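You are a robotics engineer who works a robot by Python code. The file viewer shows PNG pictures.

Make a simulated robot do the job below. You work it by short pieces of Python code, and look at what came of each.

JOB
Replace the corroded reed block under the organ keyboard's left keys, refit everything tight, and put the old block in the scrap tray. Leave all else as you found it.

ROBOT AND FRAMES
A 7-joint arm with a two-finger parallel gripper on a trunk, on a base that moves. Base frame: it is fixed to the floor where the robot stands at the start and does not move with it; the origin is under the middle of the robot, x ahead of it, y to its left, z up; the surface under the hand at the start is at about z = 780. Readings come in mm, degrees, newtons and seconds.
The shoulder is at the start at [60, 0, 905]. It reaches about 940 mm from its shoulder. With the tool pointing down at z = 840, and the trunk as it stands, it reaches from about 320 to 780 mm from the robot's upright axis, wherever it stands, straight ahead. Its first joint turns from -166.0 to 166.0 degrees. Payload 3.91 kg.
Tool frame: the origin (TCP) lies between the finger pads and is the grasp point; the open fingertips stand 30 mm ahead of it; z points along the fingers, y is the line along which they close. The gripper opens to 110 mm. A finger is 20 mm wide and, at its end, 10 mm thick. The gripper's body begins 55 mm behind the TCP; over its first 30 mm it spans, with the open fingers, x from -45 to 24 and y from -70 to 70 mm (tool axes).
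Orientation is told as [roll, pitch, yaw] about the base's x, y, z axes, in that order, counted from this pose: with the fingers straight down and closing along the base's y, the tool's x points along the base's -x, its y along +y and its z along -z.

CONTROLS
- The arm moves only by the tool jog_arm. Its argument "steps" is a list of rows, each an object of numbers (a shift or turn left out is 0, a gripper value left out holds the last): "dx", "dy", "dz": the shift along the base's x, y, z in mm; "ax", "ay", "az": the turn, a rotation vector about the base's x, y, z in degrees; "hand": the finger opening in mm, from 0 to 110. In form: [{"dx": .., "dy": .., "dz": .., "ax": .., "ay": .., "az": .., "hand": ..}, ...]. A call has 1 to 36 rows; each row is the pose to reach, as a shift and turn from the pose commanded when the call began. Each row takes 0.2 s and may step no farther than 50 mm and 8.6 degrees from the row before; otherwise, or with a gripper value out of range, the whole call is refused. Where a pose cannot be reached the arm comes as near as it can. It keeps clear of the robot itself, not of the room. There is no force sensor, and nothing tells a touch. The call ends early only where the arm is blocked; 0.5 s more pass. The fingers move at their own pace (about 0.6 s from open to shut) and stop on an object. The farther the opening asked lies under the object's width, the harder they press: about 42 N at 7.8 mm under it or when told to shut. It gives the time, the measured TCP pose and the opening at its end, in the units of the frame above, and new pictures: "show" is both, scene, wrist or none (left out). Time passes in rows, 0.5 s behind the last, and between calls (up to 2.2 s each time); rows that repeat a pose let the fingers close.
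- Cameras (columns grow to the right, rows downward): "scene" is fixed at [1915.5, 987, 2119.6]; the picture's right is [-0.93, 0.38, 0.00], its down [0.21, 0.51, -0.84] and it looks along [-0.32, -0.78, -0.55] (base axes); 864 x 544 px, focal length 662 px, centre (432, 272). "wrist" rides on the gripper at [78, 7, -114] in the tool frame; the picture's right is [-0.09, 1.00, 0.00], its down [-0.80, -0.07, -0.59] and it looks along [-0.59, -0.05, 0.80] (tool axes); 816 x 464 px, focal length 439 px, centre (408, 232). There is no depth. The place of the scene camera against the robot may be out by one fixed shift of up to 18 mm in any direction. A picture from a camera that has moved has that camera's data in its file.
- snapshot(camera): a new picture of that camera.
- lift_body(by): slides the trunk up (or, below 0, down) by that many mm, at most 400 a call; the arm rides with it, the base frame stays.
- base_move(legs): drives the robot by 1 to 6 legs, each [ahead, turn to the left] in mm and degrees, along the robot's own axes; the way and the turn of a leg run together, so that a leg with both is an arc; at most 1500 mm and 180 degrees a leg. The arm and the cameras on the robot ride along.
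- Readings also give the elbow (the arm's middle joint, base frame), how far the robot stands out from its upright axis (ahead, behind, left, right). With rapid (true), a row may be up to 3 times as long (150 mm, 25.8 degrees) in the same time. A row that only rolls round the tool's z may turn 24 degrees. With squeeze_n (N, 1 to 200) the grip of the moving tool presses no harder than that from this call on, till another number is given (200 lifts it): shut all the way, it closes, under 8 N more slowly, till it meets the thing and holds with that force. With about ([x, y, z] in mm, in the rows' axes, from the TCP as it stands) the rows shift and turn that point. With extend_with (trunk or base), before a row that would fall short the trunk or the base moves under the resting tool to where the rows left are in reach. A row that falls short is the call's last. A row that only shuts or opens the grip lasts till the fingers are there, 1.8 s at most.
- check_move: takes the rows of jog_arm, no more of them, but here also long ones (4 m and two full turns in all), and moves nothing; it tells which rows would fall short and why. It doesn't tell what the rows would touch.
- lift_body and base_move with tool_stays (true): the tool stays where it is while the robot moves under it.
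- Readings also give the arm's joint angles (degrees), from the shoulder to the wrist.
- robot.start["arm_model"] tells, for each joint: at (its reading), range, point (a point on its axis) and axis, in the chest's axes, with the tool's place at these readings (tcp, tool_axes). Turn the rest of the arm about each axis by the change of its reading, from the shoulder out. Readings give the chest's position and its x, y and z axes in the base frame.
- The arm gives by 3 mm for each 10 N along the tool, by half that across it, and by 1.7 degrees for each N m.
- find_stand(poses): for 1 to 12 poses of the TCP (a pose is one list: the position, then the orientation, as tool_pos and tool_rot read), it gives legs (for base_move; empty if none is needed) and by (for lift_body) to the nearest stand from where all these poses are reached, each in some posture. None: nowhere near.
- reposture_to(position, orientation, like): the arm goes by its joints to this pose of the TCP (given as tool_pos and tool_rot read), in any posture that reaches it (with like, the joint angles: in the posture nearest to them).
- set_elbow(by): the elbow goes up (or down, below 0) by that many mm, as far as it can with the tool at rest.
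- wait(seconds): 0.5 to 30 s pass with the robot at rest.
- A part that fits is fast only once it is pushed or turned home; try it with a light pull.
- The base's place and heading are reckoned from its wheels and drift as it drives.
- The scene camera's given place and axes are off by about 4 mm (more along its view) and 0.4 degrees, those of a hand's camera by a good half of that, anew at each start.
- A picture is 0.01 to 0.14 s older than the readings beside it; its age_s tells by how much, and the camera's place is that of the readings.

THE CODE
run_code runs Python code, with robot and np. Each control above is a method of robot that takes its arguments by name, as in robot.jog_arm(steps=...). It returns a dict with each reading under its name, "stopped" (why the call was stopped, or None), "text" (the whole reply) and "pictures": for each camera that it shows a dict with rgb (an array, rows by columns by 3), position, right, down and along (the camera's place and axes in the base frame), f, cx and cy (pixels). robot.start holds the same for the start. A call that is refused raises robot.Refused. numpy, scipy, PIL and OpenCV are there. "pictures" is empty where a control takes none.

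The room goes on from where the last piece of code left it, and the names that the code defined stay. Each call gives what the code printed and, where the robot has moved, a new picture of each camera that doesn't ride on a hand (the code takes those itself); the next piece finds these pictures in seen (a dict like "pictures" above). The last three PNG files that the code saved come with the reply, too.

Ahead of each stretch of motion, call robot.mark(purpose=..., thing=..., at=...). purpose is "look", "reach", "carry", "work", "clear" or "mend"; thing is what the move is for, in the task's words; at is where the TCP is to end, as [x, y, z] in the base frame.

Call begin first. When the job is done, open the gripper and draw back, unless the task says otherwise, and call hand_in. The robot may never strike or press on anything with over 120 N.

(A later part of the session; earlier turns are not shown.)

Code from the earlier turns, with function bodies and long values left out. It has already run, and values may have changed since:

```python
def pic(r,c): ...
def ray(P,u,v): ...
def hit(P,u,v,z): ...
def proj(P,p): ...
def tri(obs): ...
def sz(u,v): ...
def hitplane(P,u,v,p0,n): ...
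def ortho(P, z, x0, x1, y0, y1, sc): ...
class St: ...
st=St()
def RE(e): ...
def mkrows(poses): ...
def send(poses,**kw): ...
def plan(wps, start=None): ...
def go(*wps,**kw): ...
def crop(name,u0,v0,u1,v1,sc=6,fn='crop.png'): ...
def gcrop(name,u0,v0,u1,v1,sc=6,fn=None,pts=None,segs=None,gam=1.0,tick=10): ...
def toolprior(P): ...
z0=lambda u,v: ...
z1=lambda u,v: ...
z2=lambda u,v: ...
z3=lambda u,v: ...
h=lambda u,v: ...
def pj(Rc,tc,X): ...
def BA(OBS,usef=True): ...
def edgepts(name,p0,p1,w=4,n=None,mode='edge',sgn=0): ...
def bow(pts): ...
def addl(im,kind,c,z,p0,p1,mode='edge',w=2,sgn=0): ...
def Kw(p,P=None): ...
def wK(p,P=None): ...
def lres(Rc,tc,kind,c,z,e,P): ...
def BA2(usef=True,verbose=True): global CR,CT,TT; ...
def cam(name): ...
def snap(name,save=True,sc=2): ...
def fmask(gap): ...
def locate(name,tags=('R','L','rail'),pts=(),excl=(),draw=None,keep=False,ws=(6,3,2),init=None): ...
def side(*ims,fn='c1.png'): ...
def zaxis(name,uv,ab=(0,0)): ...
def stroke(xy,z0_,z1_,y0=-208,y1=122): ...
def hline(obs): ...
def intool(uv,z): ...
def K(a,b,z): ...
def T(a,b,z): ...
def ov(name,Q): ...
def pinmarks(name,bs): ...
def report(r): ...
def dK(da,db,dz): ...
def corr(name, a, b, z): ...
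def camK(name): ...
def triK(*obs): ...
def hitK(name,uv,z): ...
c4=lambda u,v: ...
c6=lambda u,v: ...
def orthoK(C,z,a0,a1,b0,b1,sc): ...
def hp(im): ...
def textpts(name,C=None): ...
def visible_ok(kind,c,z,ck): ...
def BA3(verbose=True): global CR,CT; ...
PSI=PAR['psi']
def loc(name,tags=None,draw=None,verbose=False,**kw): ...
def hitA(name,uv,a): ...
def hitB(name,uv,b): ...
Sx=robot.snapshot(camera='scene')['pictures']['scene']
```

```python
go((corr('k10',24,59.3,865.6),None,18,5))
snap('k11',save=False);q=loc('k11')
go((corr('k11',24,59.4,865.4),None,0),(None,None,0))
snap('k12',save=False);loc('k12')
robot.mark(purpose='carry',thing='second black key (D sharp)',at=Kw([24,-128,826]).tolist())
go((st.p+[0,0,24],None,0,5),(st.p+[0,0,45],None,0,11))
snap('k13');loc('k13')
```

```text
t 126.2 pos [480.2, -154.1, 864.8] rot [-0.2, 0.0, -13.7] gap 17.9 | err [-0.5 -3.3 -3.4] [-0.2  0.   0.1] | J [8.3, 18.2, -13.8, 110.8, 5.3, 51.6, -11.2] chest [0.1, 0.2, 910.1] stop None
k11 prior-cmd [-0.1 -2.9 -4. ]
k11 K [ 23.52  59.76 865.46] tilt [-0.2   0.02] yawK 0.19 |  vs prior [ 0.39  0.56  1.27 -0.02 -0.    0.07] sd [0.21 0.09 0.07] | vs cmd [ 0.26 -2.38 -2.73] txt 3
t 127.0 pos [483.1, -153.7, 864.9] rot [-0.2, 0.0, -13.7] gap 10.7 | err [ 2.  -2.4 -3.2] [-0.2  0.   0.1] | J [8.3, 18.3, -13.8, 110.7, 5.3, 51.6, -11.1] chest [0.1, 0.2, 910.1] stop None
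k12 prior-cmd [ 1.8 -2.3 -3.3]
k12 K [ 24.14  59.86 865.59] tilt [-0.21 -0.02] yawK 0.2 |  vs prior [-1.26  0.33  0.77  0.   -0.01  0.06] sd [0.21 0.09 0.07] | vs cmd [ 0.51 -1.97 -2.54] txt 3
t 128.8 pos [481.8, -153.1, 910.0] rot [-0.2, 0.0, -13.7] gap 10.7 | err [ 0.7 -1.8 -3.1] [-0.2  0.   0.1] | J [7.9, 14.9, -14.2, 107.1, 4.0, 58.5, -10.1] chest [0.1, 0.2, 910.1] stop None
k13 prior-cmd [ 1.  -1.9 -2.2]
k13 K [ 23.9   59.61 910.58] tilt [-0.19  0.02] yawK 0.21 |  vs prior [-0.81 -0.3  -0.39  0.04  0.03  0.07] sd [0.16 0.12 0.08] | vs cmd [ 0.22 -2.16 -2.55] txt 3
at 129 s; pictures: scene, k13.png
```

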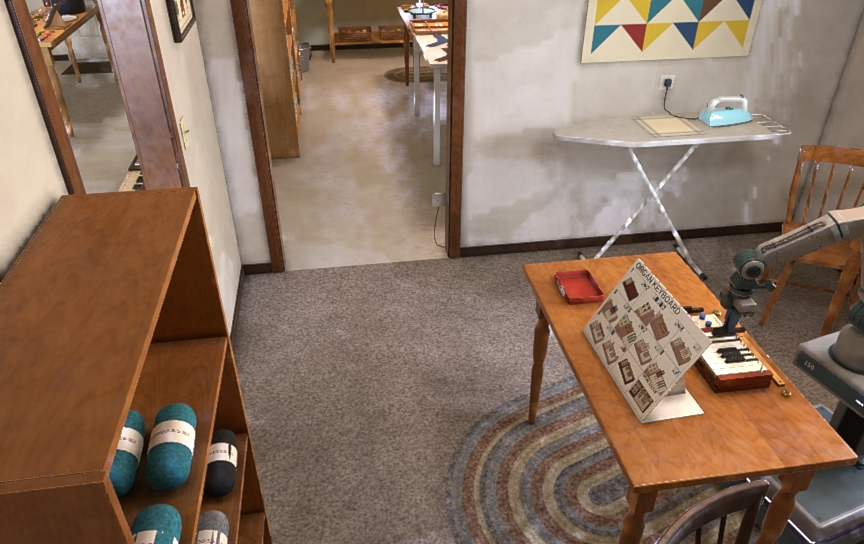

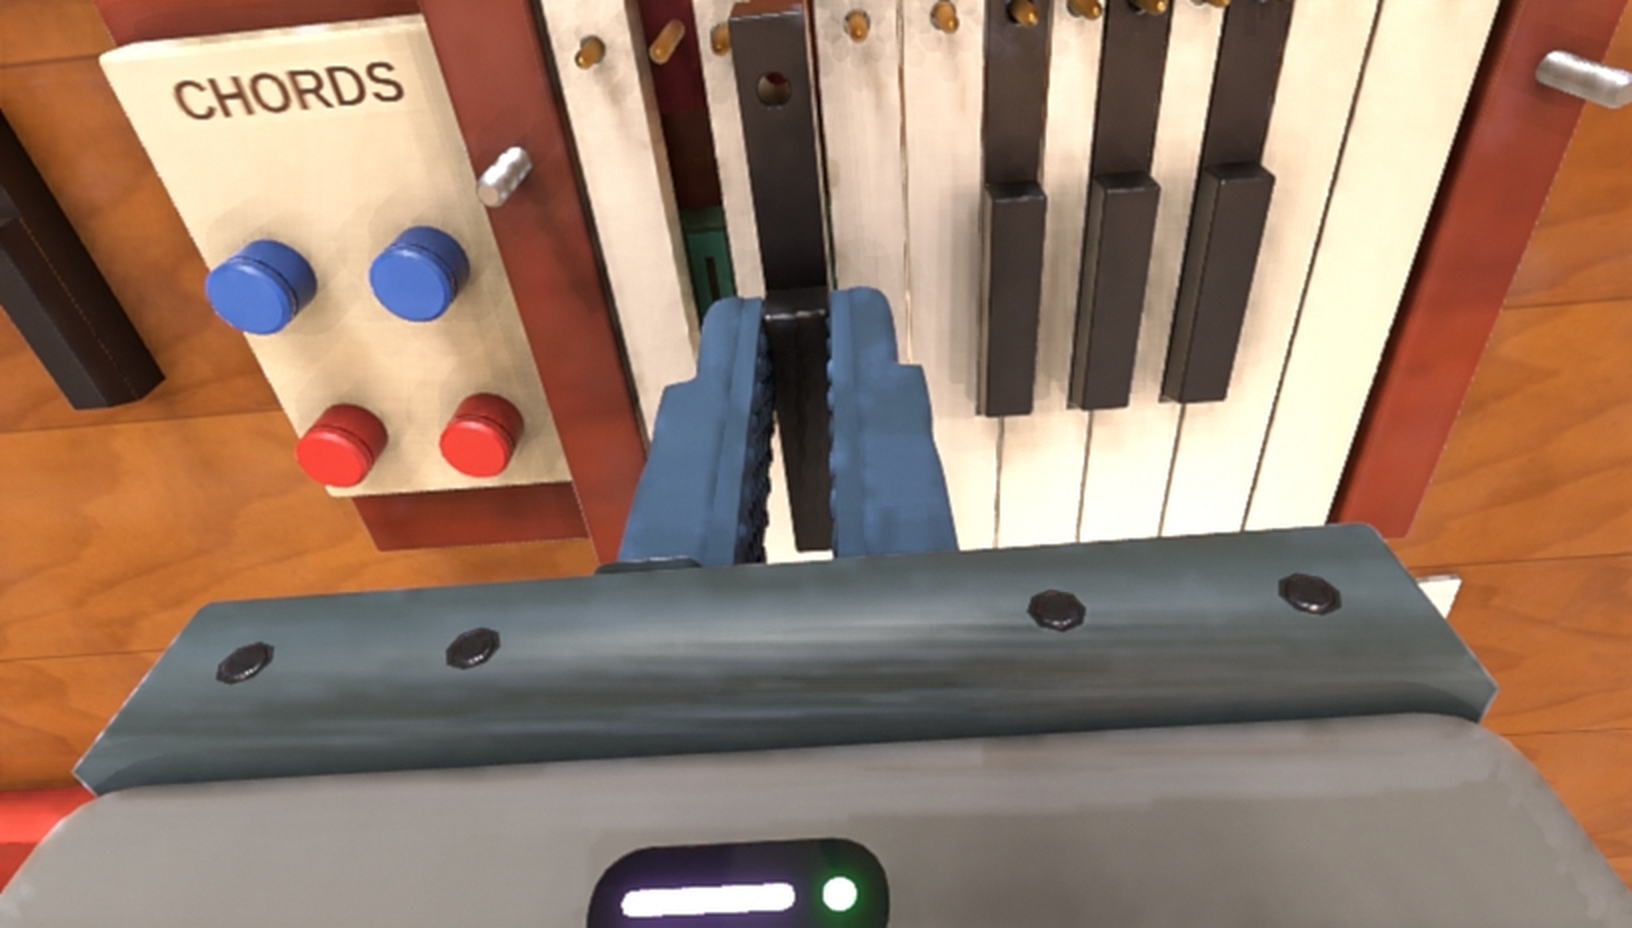

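```python
OFF=np.array([0,-1.8,-2.0])
go((K(24,40,912),PSI,0,20),(K(24,-105,905),PSI,0,40),(K(24,-128,880),PSI,0,25),(K(24,-130,842),PSI,0,20),(K(24,-130,832),PSI,0,5))
snap('k14',save=False);q=loc('k14',tags=['R'])
go((corr('k14',24,-130,826.2),None,0,3))
snap('k15',save=False);q=loc('k15',tags=['R'])
robot.mark(purpose='clear',thing='second black key (D sharp)',at=Kw([24,-130,860]).tolist())
go((None,None,19),(None,None,19),(st.p+[0,0,25],None,19,13),(K(24,-125,890),None,19,25))
snap('k16',save=True);loc('k16',tags=['R'])
robot.mark(purpose='reach',thing='white key D',at=Kw([24,47.6,852]).tolist())
go((K(24,-80,903),None,14,35),(K(24,30,900),None,14,40),(K(24,46,890),None,14,12),(K(24,47.6,878),None,14,6))
snap('k17');loc('k17')
```

```text
t 131.4 pos [435.0, -338.7, 831.3] rot [-0.2, 0.0, -13.7] gap 10.7 | err [-1.2 -2.9 -2.7] [-0.2  0.   0.1] | J [27.4, 28.8, -19.0, 101.4, 11.3, 51.6, -37.7] chest [0.1, 0.1, 910.2] stop None
k14 prior-cmd [-1.  -2.9 -2.1]
k14 K [  22.75 -129.64  832.23] tilt [-0.18  0.07] yawK 0.14 |  vs prior [-0.08  1.73  0.31  0.    0.   -0.  ] sd [0.4  0.31 0.73] | vs cmd [-1.13 -1.16 -1.77] txt 3
t 132.3 pos [437.8, -339.4, 826.7] rot [-0.2, 0.0, -13.7] gap 10.7 | err [ 0.5 -2.9 -1.3] [-0.2  0.   0.1] | J [27.6, 29.6, -18.8, 101.3, 11.6, 51.0, -37.9] chest [0.1, 0.1, 910.2] stop None
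k15 prior-cmd [-0.1 -3.  -1.4]
k15 K [  25.14 -130.47  826.32] tilt [-0.17  0.  ] yawK 0.16 |  vs prior [-0.02  1.14 -0.28 -0.01  0.   -0.  ] sd [0.39 0.31 0.69] | vs cmd [-0.14 -1.88 -1.65] txt 3
t 134.2 pos [439.3, -333.7, 888.7] rot [-0.2, -0.1, -13.5] gap 18.8 | err [ 1.9 -2.7 -3.3] [-0.2 -0.   0.3] | J [26.2, 24.4, -19.8, 97.8, 9.2, 59.3, -35.5] chest [0.2, 0.1, 910.2] stop None
k16 prior-cmd [ 1.1 -3.1 -2.6]
k16 K [  24.34 -125.09  890.03] tilt [-0.21 -0.08] yawK 0.26 |  vs prior [-0.81  1.17  0.66  0.02 -0.01 -0.  ] sd [0.36 0.3  0.56] | vs cmd [ 0.3  -1.97 -1.97] txt 1
t 136.6 pos [478.2, -165.2, 878.7] rot [-0.2, -0.1, -13.5] gap 13.5 | err [-0.3 -1.8 -1.3] [-0.2 -0.   0.3] | J [8.7, 17.3, -15.3, 109.8, 5.3, 53.5, -13.0] chest [-0.0, 0.2, 910.2] stop None
k17 prior-cmd [-0.8 -2.4 -2. ]
k17 K [ 22.47  46.34 879.14] tilt [-0.22 -0.11] yawK 0.27 |  vs prior [-0.95 -0.28  1.19 -0.06 -0.04 -0.04] sd [0.13 0.09 0.06] | vs cmd [-1.78 -2.66 -0.86] txt 3
at 137 s; pictures: scene, k16.png, k17.png
```

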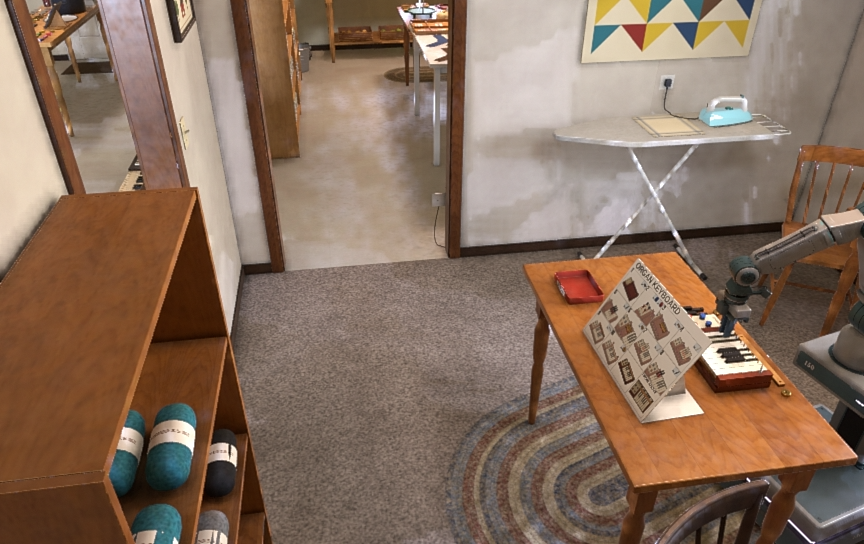

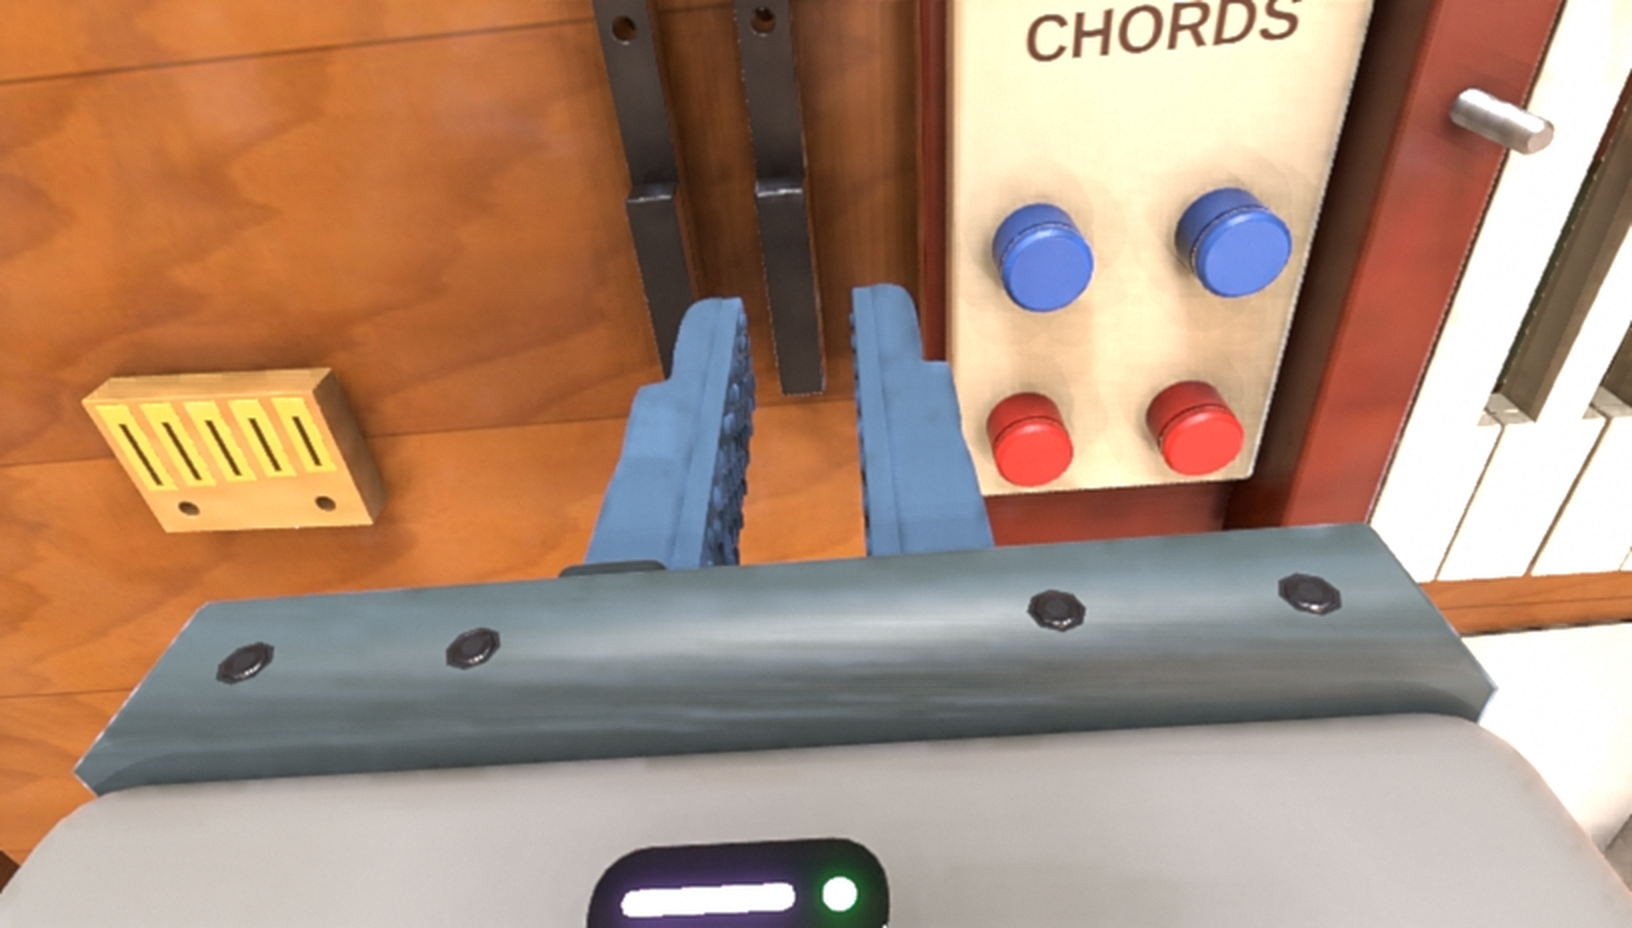

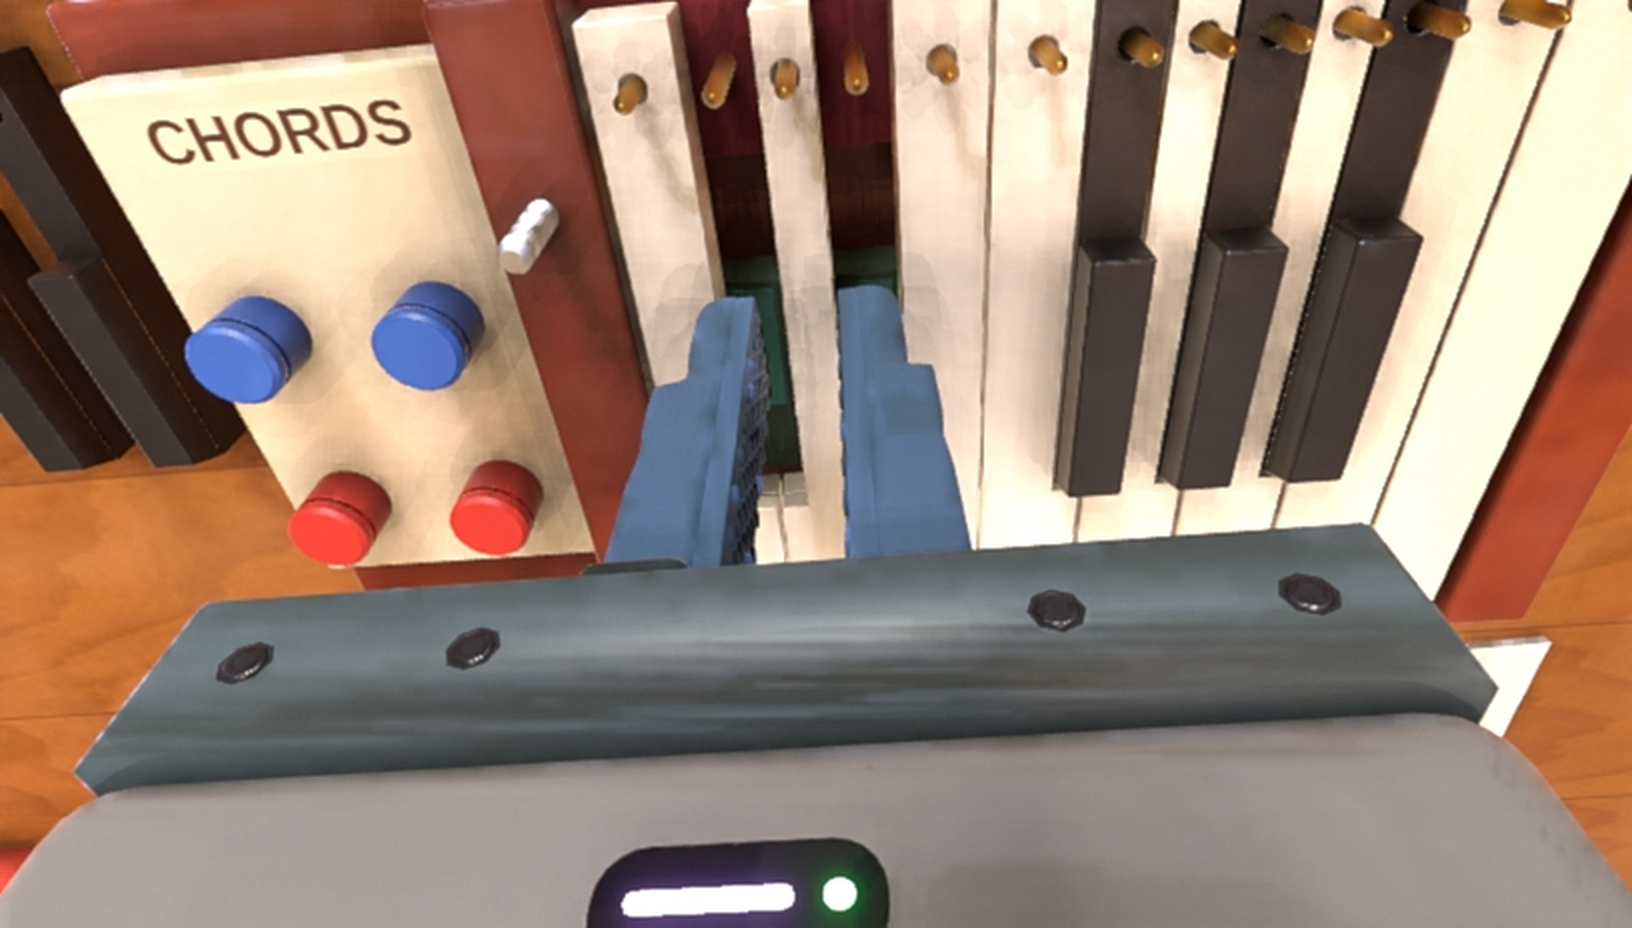

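```python
go((corr('k17',26,47.6,866),None,13.5,6))
snap('k18',save=False);loc('k18')
go((corr('k18',26,47.65,852.8),None,13.5,4.5))
snap('k19',save=True);loc('k19')
```

```text
t 137.6 pos [484.4, -165.6, 865.1] rot [-0.2, -0.1, -13.5] gap 13.5 | err [ 2.1 -2.6 -1.8] [-0.2 -0.   0.3] | J [8.7, 19.0, -15.0, 109.7, 5.9, 51.9, -13.0] chest [-0.0, 0.2, 910.2] stop None
k18 prior-cmd [ 1.3 -1.7 -1.6]
k18 K [ 27.78  49.01 865.87] tilt [-0.23 -0.14] yawK 0.27 |  vs prior [-0.97 -0.04  0.62 -0.03 -0.1   0.  ] sd [0.19 0.1  0.06] | vs cmd [ 0.28 -1.71 -0.99] txt 3
t 138.6 pos [481.8, -164.4, 852.5] rot [-0.2, -0.1, -13.5] gap 13.5 | err [ 1.6 -0.5 -1.3] [-0.2 -0.   0.3] | J [9.0, 19.8, -14.8, 111.0, 6.2, 49.9, -13.4] chest [-0.0, 0.2, 910.2] stop None
k19 prior-cmd [ 1.6 -1.3 -0.9]
k19 K [ 25.7   48.24 853.14] tilt [-0.23 -0.13] yawK 0.23 |  vs prior [-1.46  0.19  0.3   0.02 -0.03  0.01] sd [0.17 0.08 0.05] | vs cmd [ 0.14 -1.07 -0.64] txt 3
at 139 s; pictures: scene, k19.png
```

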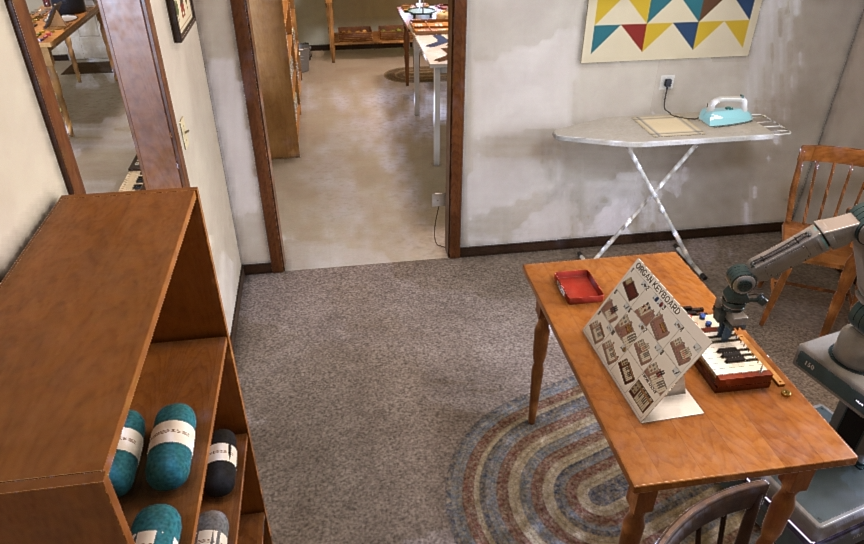

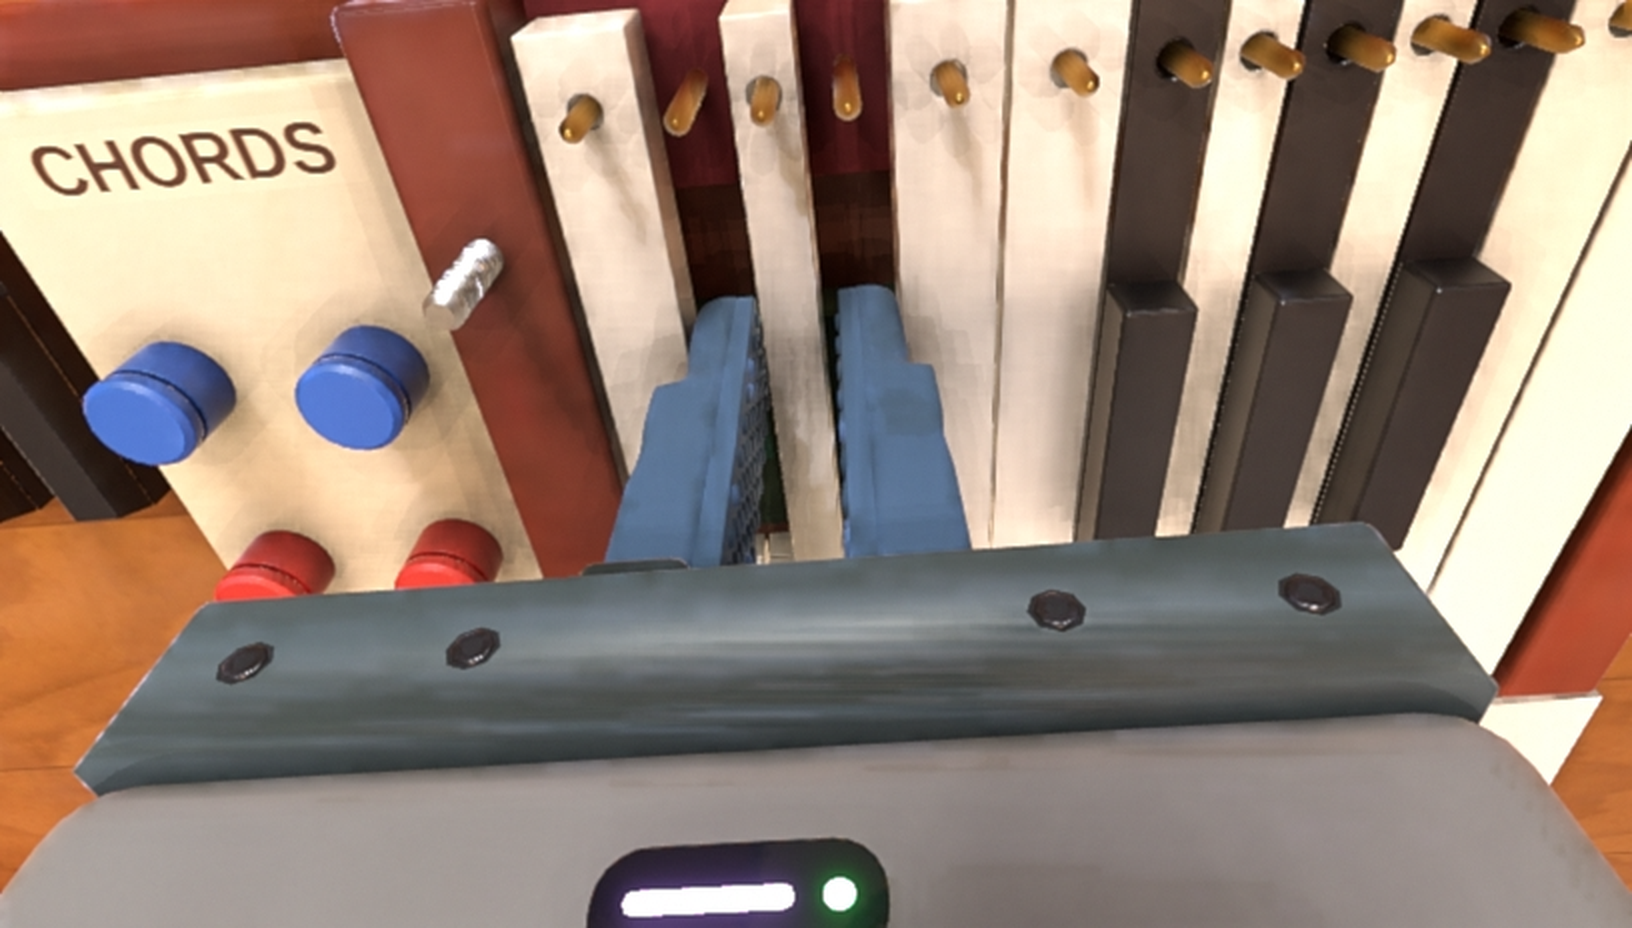

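```python
YK=PSI-0.2
go((corr('k19',26,47.7,852.8),YK,0),(None,None,0))
snap('k20',save=False);loc('k20')
robot.mark(purpose='carry',thing='white key D',at=Kw([26,-203,814]).tolist())
go((st.p+[0,0,6],None,0,3))
snap('k21',save=False);loc('k21')
side(gcrop('k20',300,0,500,290,4),gcrop('k21',300,0,500,290,4),fn='c2.png')
```

```text
t 139.0 pos [481.1, -165.5, 852.4] rot [-0.3, -0.1, -14.0] gap 8.8 | err [ 0.7 -1.  -1. ] [-0.3 -0.  -0. ] | J [9.0, 19.9, -15.0, 110.9, 6.3, 49.9, -13.1] chest [0.1, 0.2, 910.2] stop None
k20 prior-cmd [ 0.8 -1.  -1. ]
k20 K [ 26.24  47.45 853.01] tilt [-0.25 -0.16] yawK -0.27 |  vs prior [-0.5  -0.35  0.61 -0.01 -0.03  0.  ] sd [0.17 0.08 0.05] | vs cmd [ 0.31 -1.36 -0.43] txt 3
t 139.8 pos [481.5, -166.2, 857.8] rot [-0.3, -0.1, -14.0] gap 8.8 | err [ 1.1 -1.7 -1.6] [-0.3 -0.  -0. ] | J [8.8, 19.4, -15.0, 110.6, 6.1, 50.6, -12.9] chest [-0.0, 0.2, 910.2] stop None
k21 prior-cmd [ 0.7 -1.7 -1.6]
k21 K [ 26.09  47.81 858.14] tilt [-0.24 -0.11] yawK -0.27 |  vs prior [-0.44  0.68  0.33  0.03 -0.06 -0.03] sd [0.17 0.08 0.05] | vs cmd [ 0.25 -0.99 -1.3 ] txt 3
at 140 s; pictures: scene, c2.png
```

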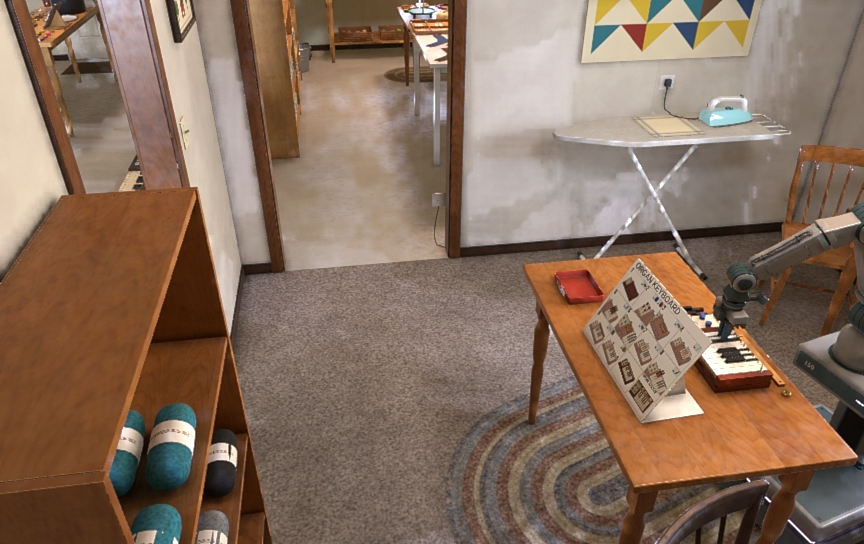

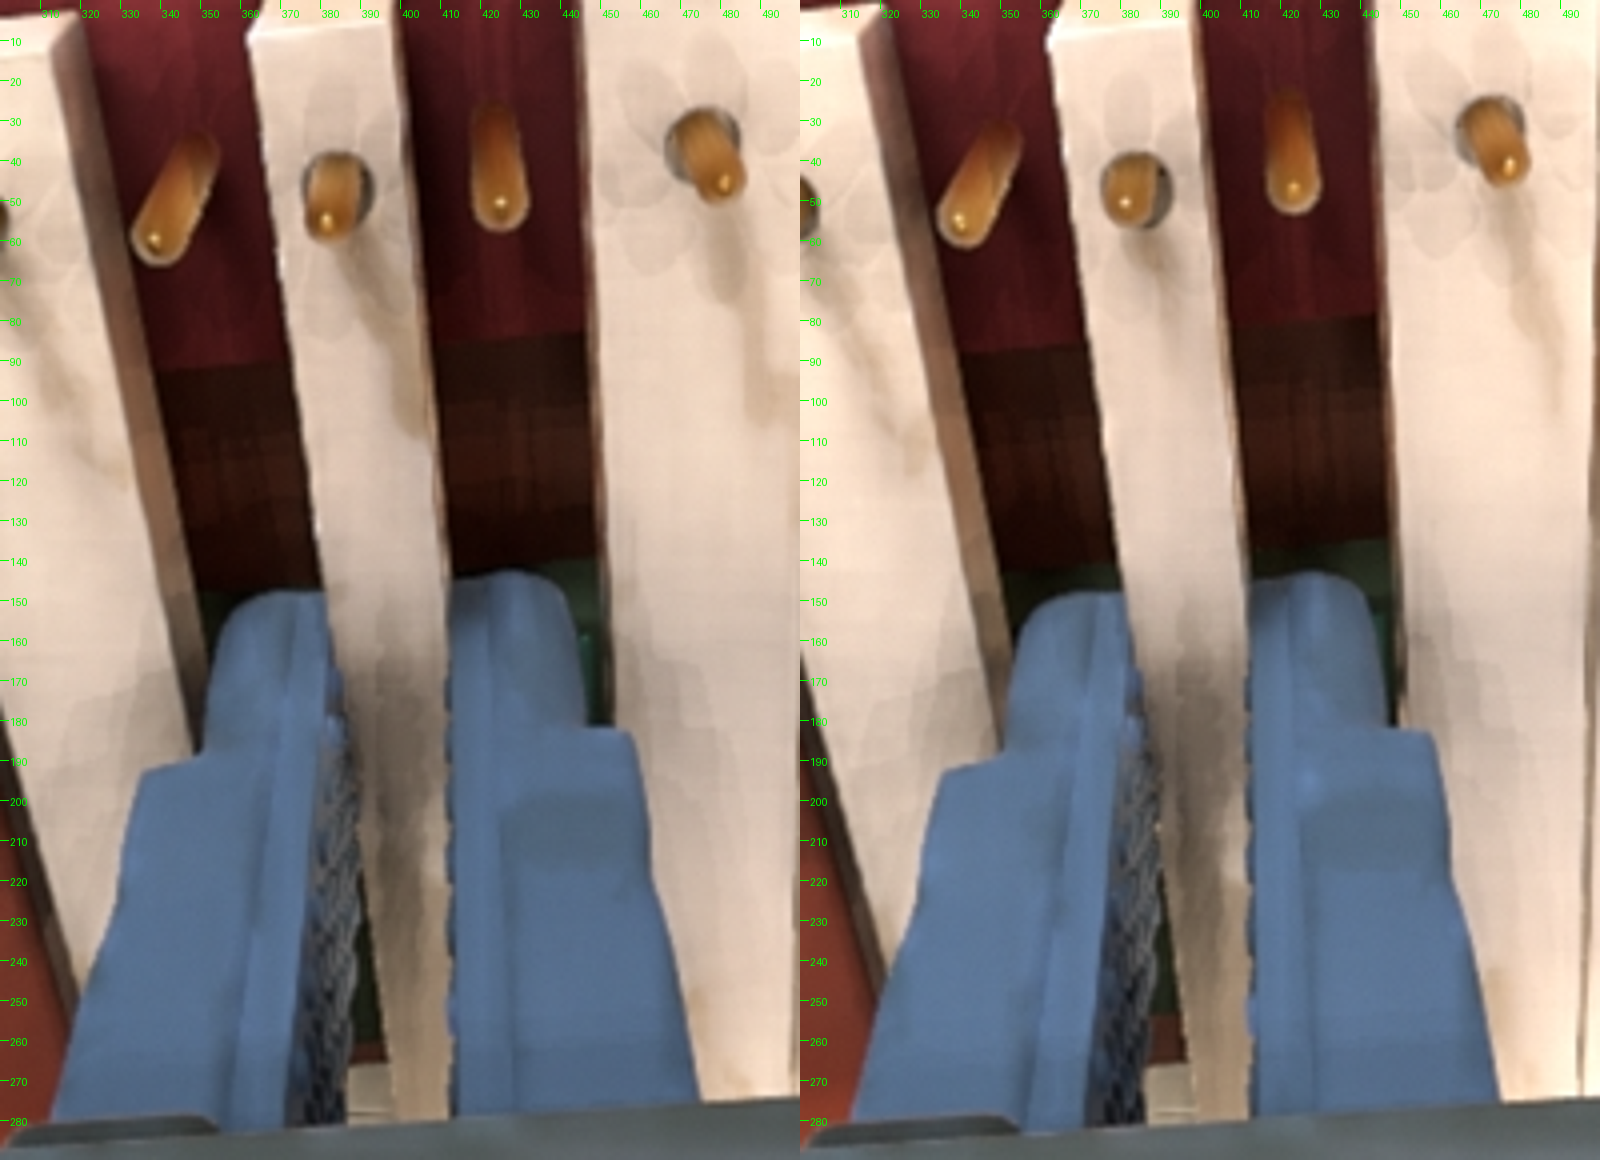

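```python
go((st.p+[0,0,24],None,0,5),(st.p+[0,0,44],None,0,11))
snap('k22',save=False);loc('k22',tags=['R'])
go((K(26,0,908),None,0,25))
snap('k23');loc('k23',tags=['R'])
Sx=robot.snapshot(camera='scene')['pictures']['scene']
gcrop(Sx,660,285,790,385,12,'c2.png')
```

```text
t 141.6 pos [481.4, -165.1, 903.4] rot [-0.3, -0.1, -14.0] gap 8.8 | err [ 1.  -0.6 -0. ] [-0.3 -0.  -0. ] | J [8.4, 16.0, -15.5, 107.2, 4.7, 57.3, -11.7] chest [-0.0, 0.3, 910.2] stop None
k22 prior-cmd [ 1.2 -1.6 -0.3]
k22 K [ 26.12  47.45 902.86] tilt [-0.22 -0.1 ] yawK -0.26 |  vs prior [-1.    0.24 -0.3   0.05 -0.04 -0.01] sd [0.15 0.12 0.07] | vs cmd [ 0.2  -1.34 -0.58] txt 3
t 143.1 pos [470.8, -212.7, 909.0] rot [0.2, -0.2, -14.1] gap 8.8 | err [ 1.7 -2.6 -1. ] [ 0.1 -0.2 -0.1] | J [13.3, 16.9, -16.9, 104.9, 5.8, 58.9, -18.5] chest [0.1, 0.2, 910.2] stop None
k23 prior-cmd [ 1.5 -1.8 -1.6]
k23 K [ 26.39   0.61 908.75] tilt [ 0.13 -0.1 ] yawK -0.22 |  vs prior [-0.98  0.51  0.3   0.01  0.05  0.05] sd [0.15 0.15 0.09] | vs cmd [ 0.53 -1.3  -1.25] txt 3
at 143 s; pictures: scene, k23.png, c2.png
```

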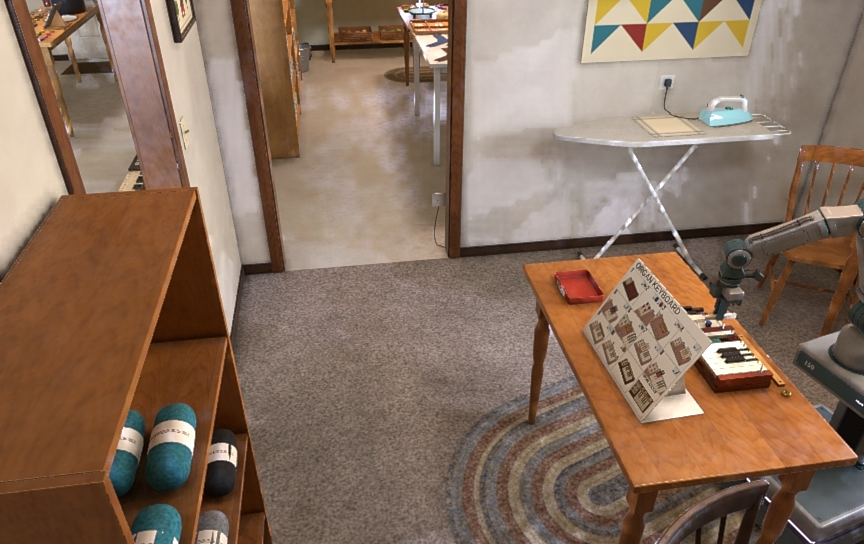

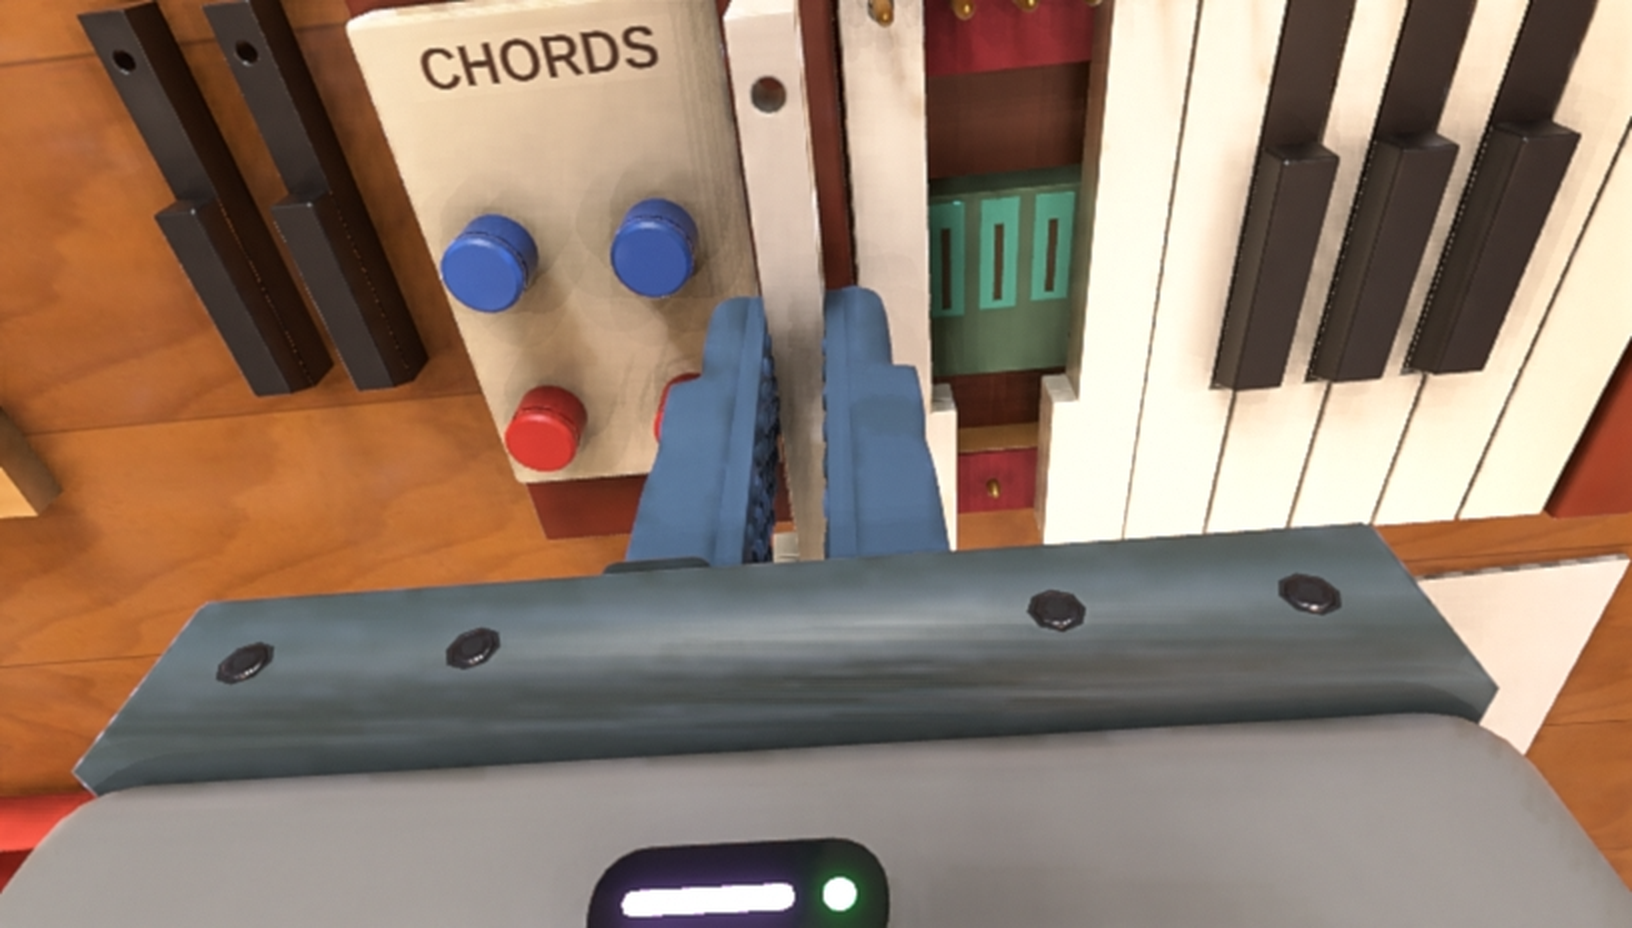

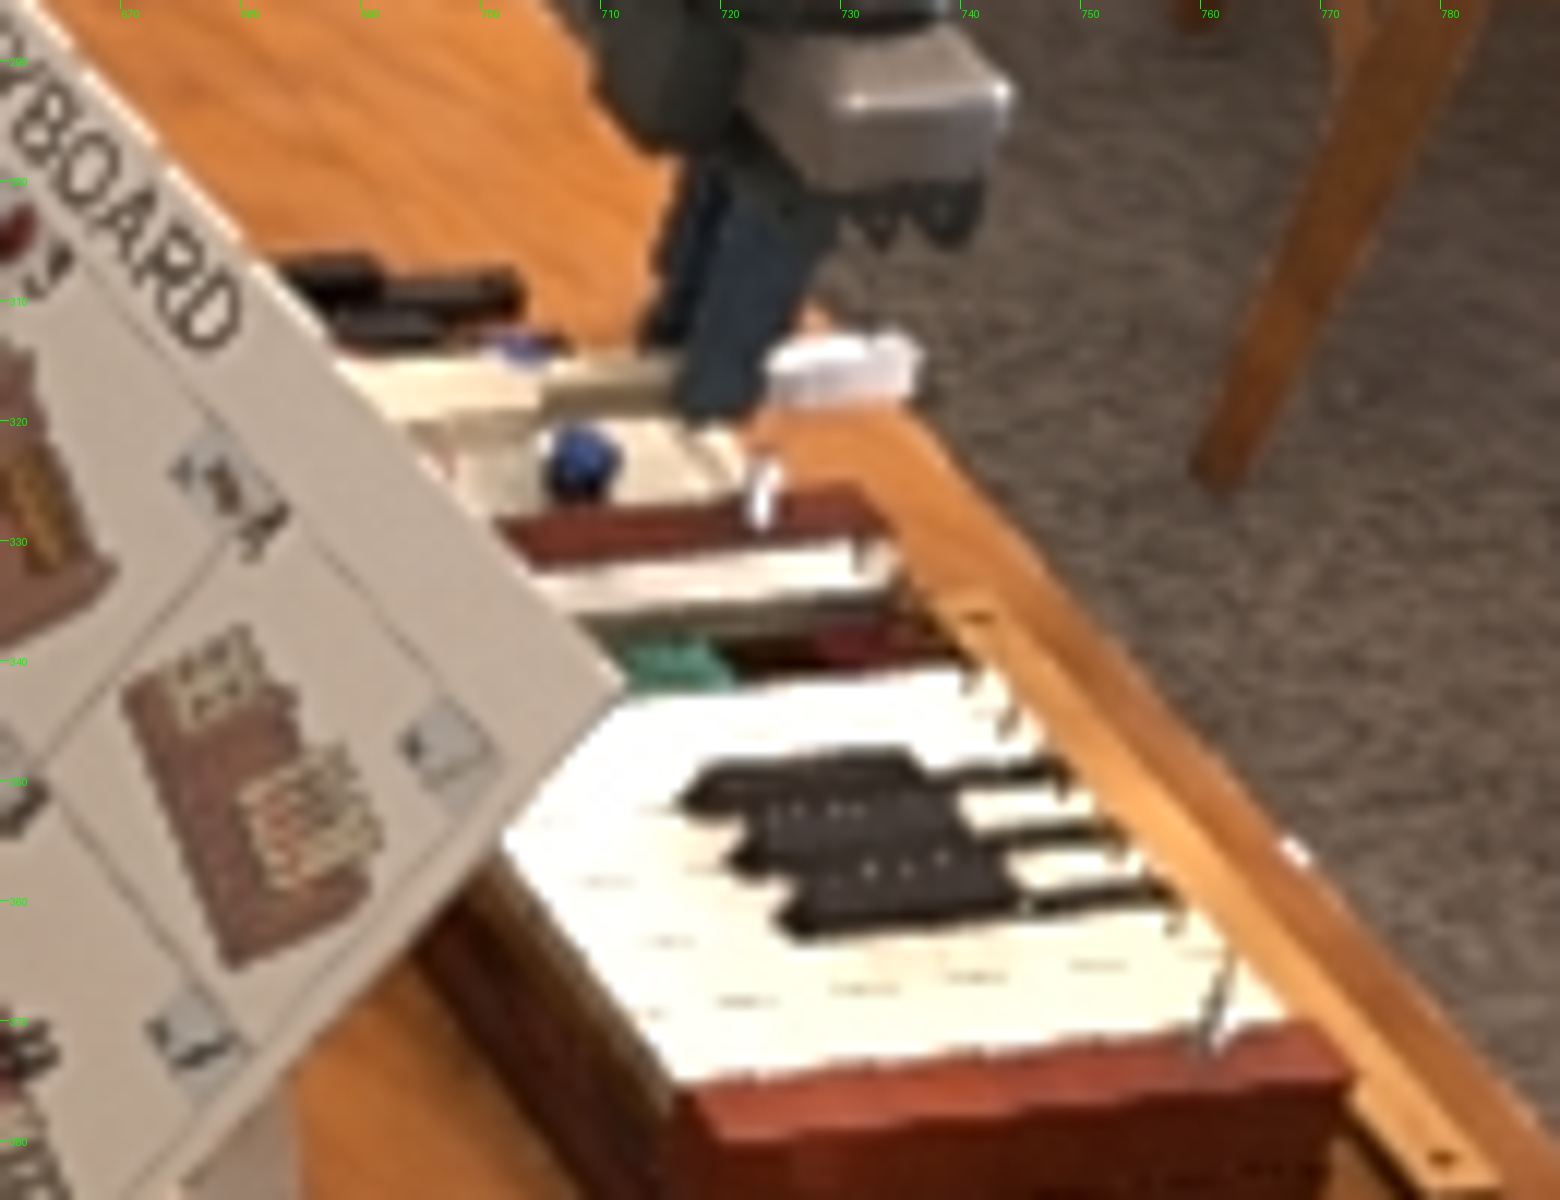

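```python
go((K(26,-170,900),None,0,40),(K(26,-198,870),None,0,25),(K(26,-200,830),None,0,20),(K(26,-200,819),None,0,5))
snap('k24',save=False);q=loc('k24',tags=['R'])
go((corr('k24',26,-200,813.3),None,0,3))
snap('k25',save=False);q=loc('k25',tags=['R'])
robot.mark(purpose='clear',thing='white key D',at=Kw([26,-200,860]).tolist())
go((None,None,20),(None,None,20),(st.p+[0,0,30],None,20,15),(K(40,-190,890),None,20,25))
snap('k26',save=True);loc('k26',tags=['R'])
```

```text
t 146.1 pos [423.1, -405.6, 820.3] rot [0.2, -0.2, -14.1] gap 8.8 | err [ 1.7 -1.3 -0.7] [ 0.1 -0.2 -0.1] | J [35.5, 34.9, -18.0, 93.3, 12.9, 53.8, -44.1] chest [0.2, 0.0, 910.2] stop None
k24 prior-cmd [ 0.8 -1.9 -2.4]
k24 K [  26.68 -199.91  818.46] tilt [ 0.14 -0.15] yawK -0.32 |  vs prior [-0.13  0.03 -0.13 -0.01 -0.    0.01] sd [1.16 1.48 0.95] | vs cmd [ 0.69 -1.87 -2.54] txt 0
t 147.1 pos [421.8, -405.2, 813.0] rot [0.2, -0.1, -14.1] gap 8.8 | err [ 1.  -1.  -2.8] [ 0.2 -0.1 -0.1] | J [34.2, 35.3, -19.8, 93.9, 14.3, 53.3, -45.2] chest [0.2, 0.0, 910.0] stop None
k25 prior-cmd [ 0.5 -0.8 -2.6]
k25 K [  26.03 -199.02  813.6 ] tilt [ 0.13 -0.03] yawK -0.27 |  vs prior [ 0.42 -0.1   0.32 -0.01  0.02  0.  ] sd [1.28 1.49 0.93] | vs cmd [ 0.95 -0.93 -2.24] txt 0
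t 149.1 pos [439.5, -400.5, 890.3] rot [0.2, -0.1, -14.1] gap 20.0 | err [ 2.1 -2.6 -1.7] [ 0.2 -0.1 -0.1] | J [32.3, 31.1, -20.7, 87.3, 11.9, 63.7, -41.5] chest [0.1, 0.1, 909.9] stop None
k26 prior-cmd [ 1.7 -2.2 -2.3]
k26 K [  40.32 -190.02  888.99] tilt [ 0.16 -0.13] yawK -0.27 |  vs prior [-1.39  0.34 -0.69 -0.01  0.    0.03] sd [0.87 1.47 1.08] | vs cmd [ 0.3  -1.9  -3.01] txt 0
at 149 s; pictures: scene, k26.png
```

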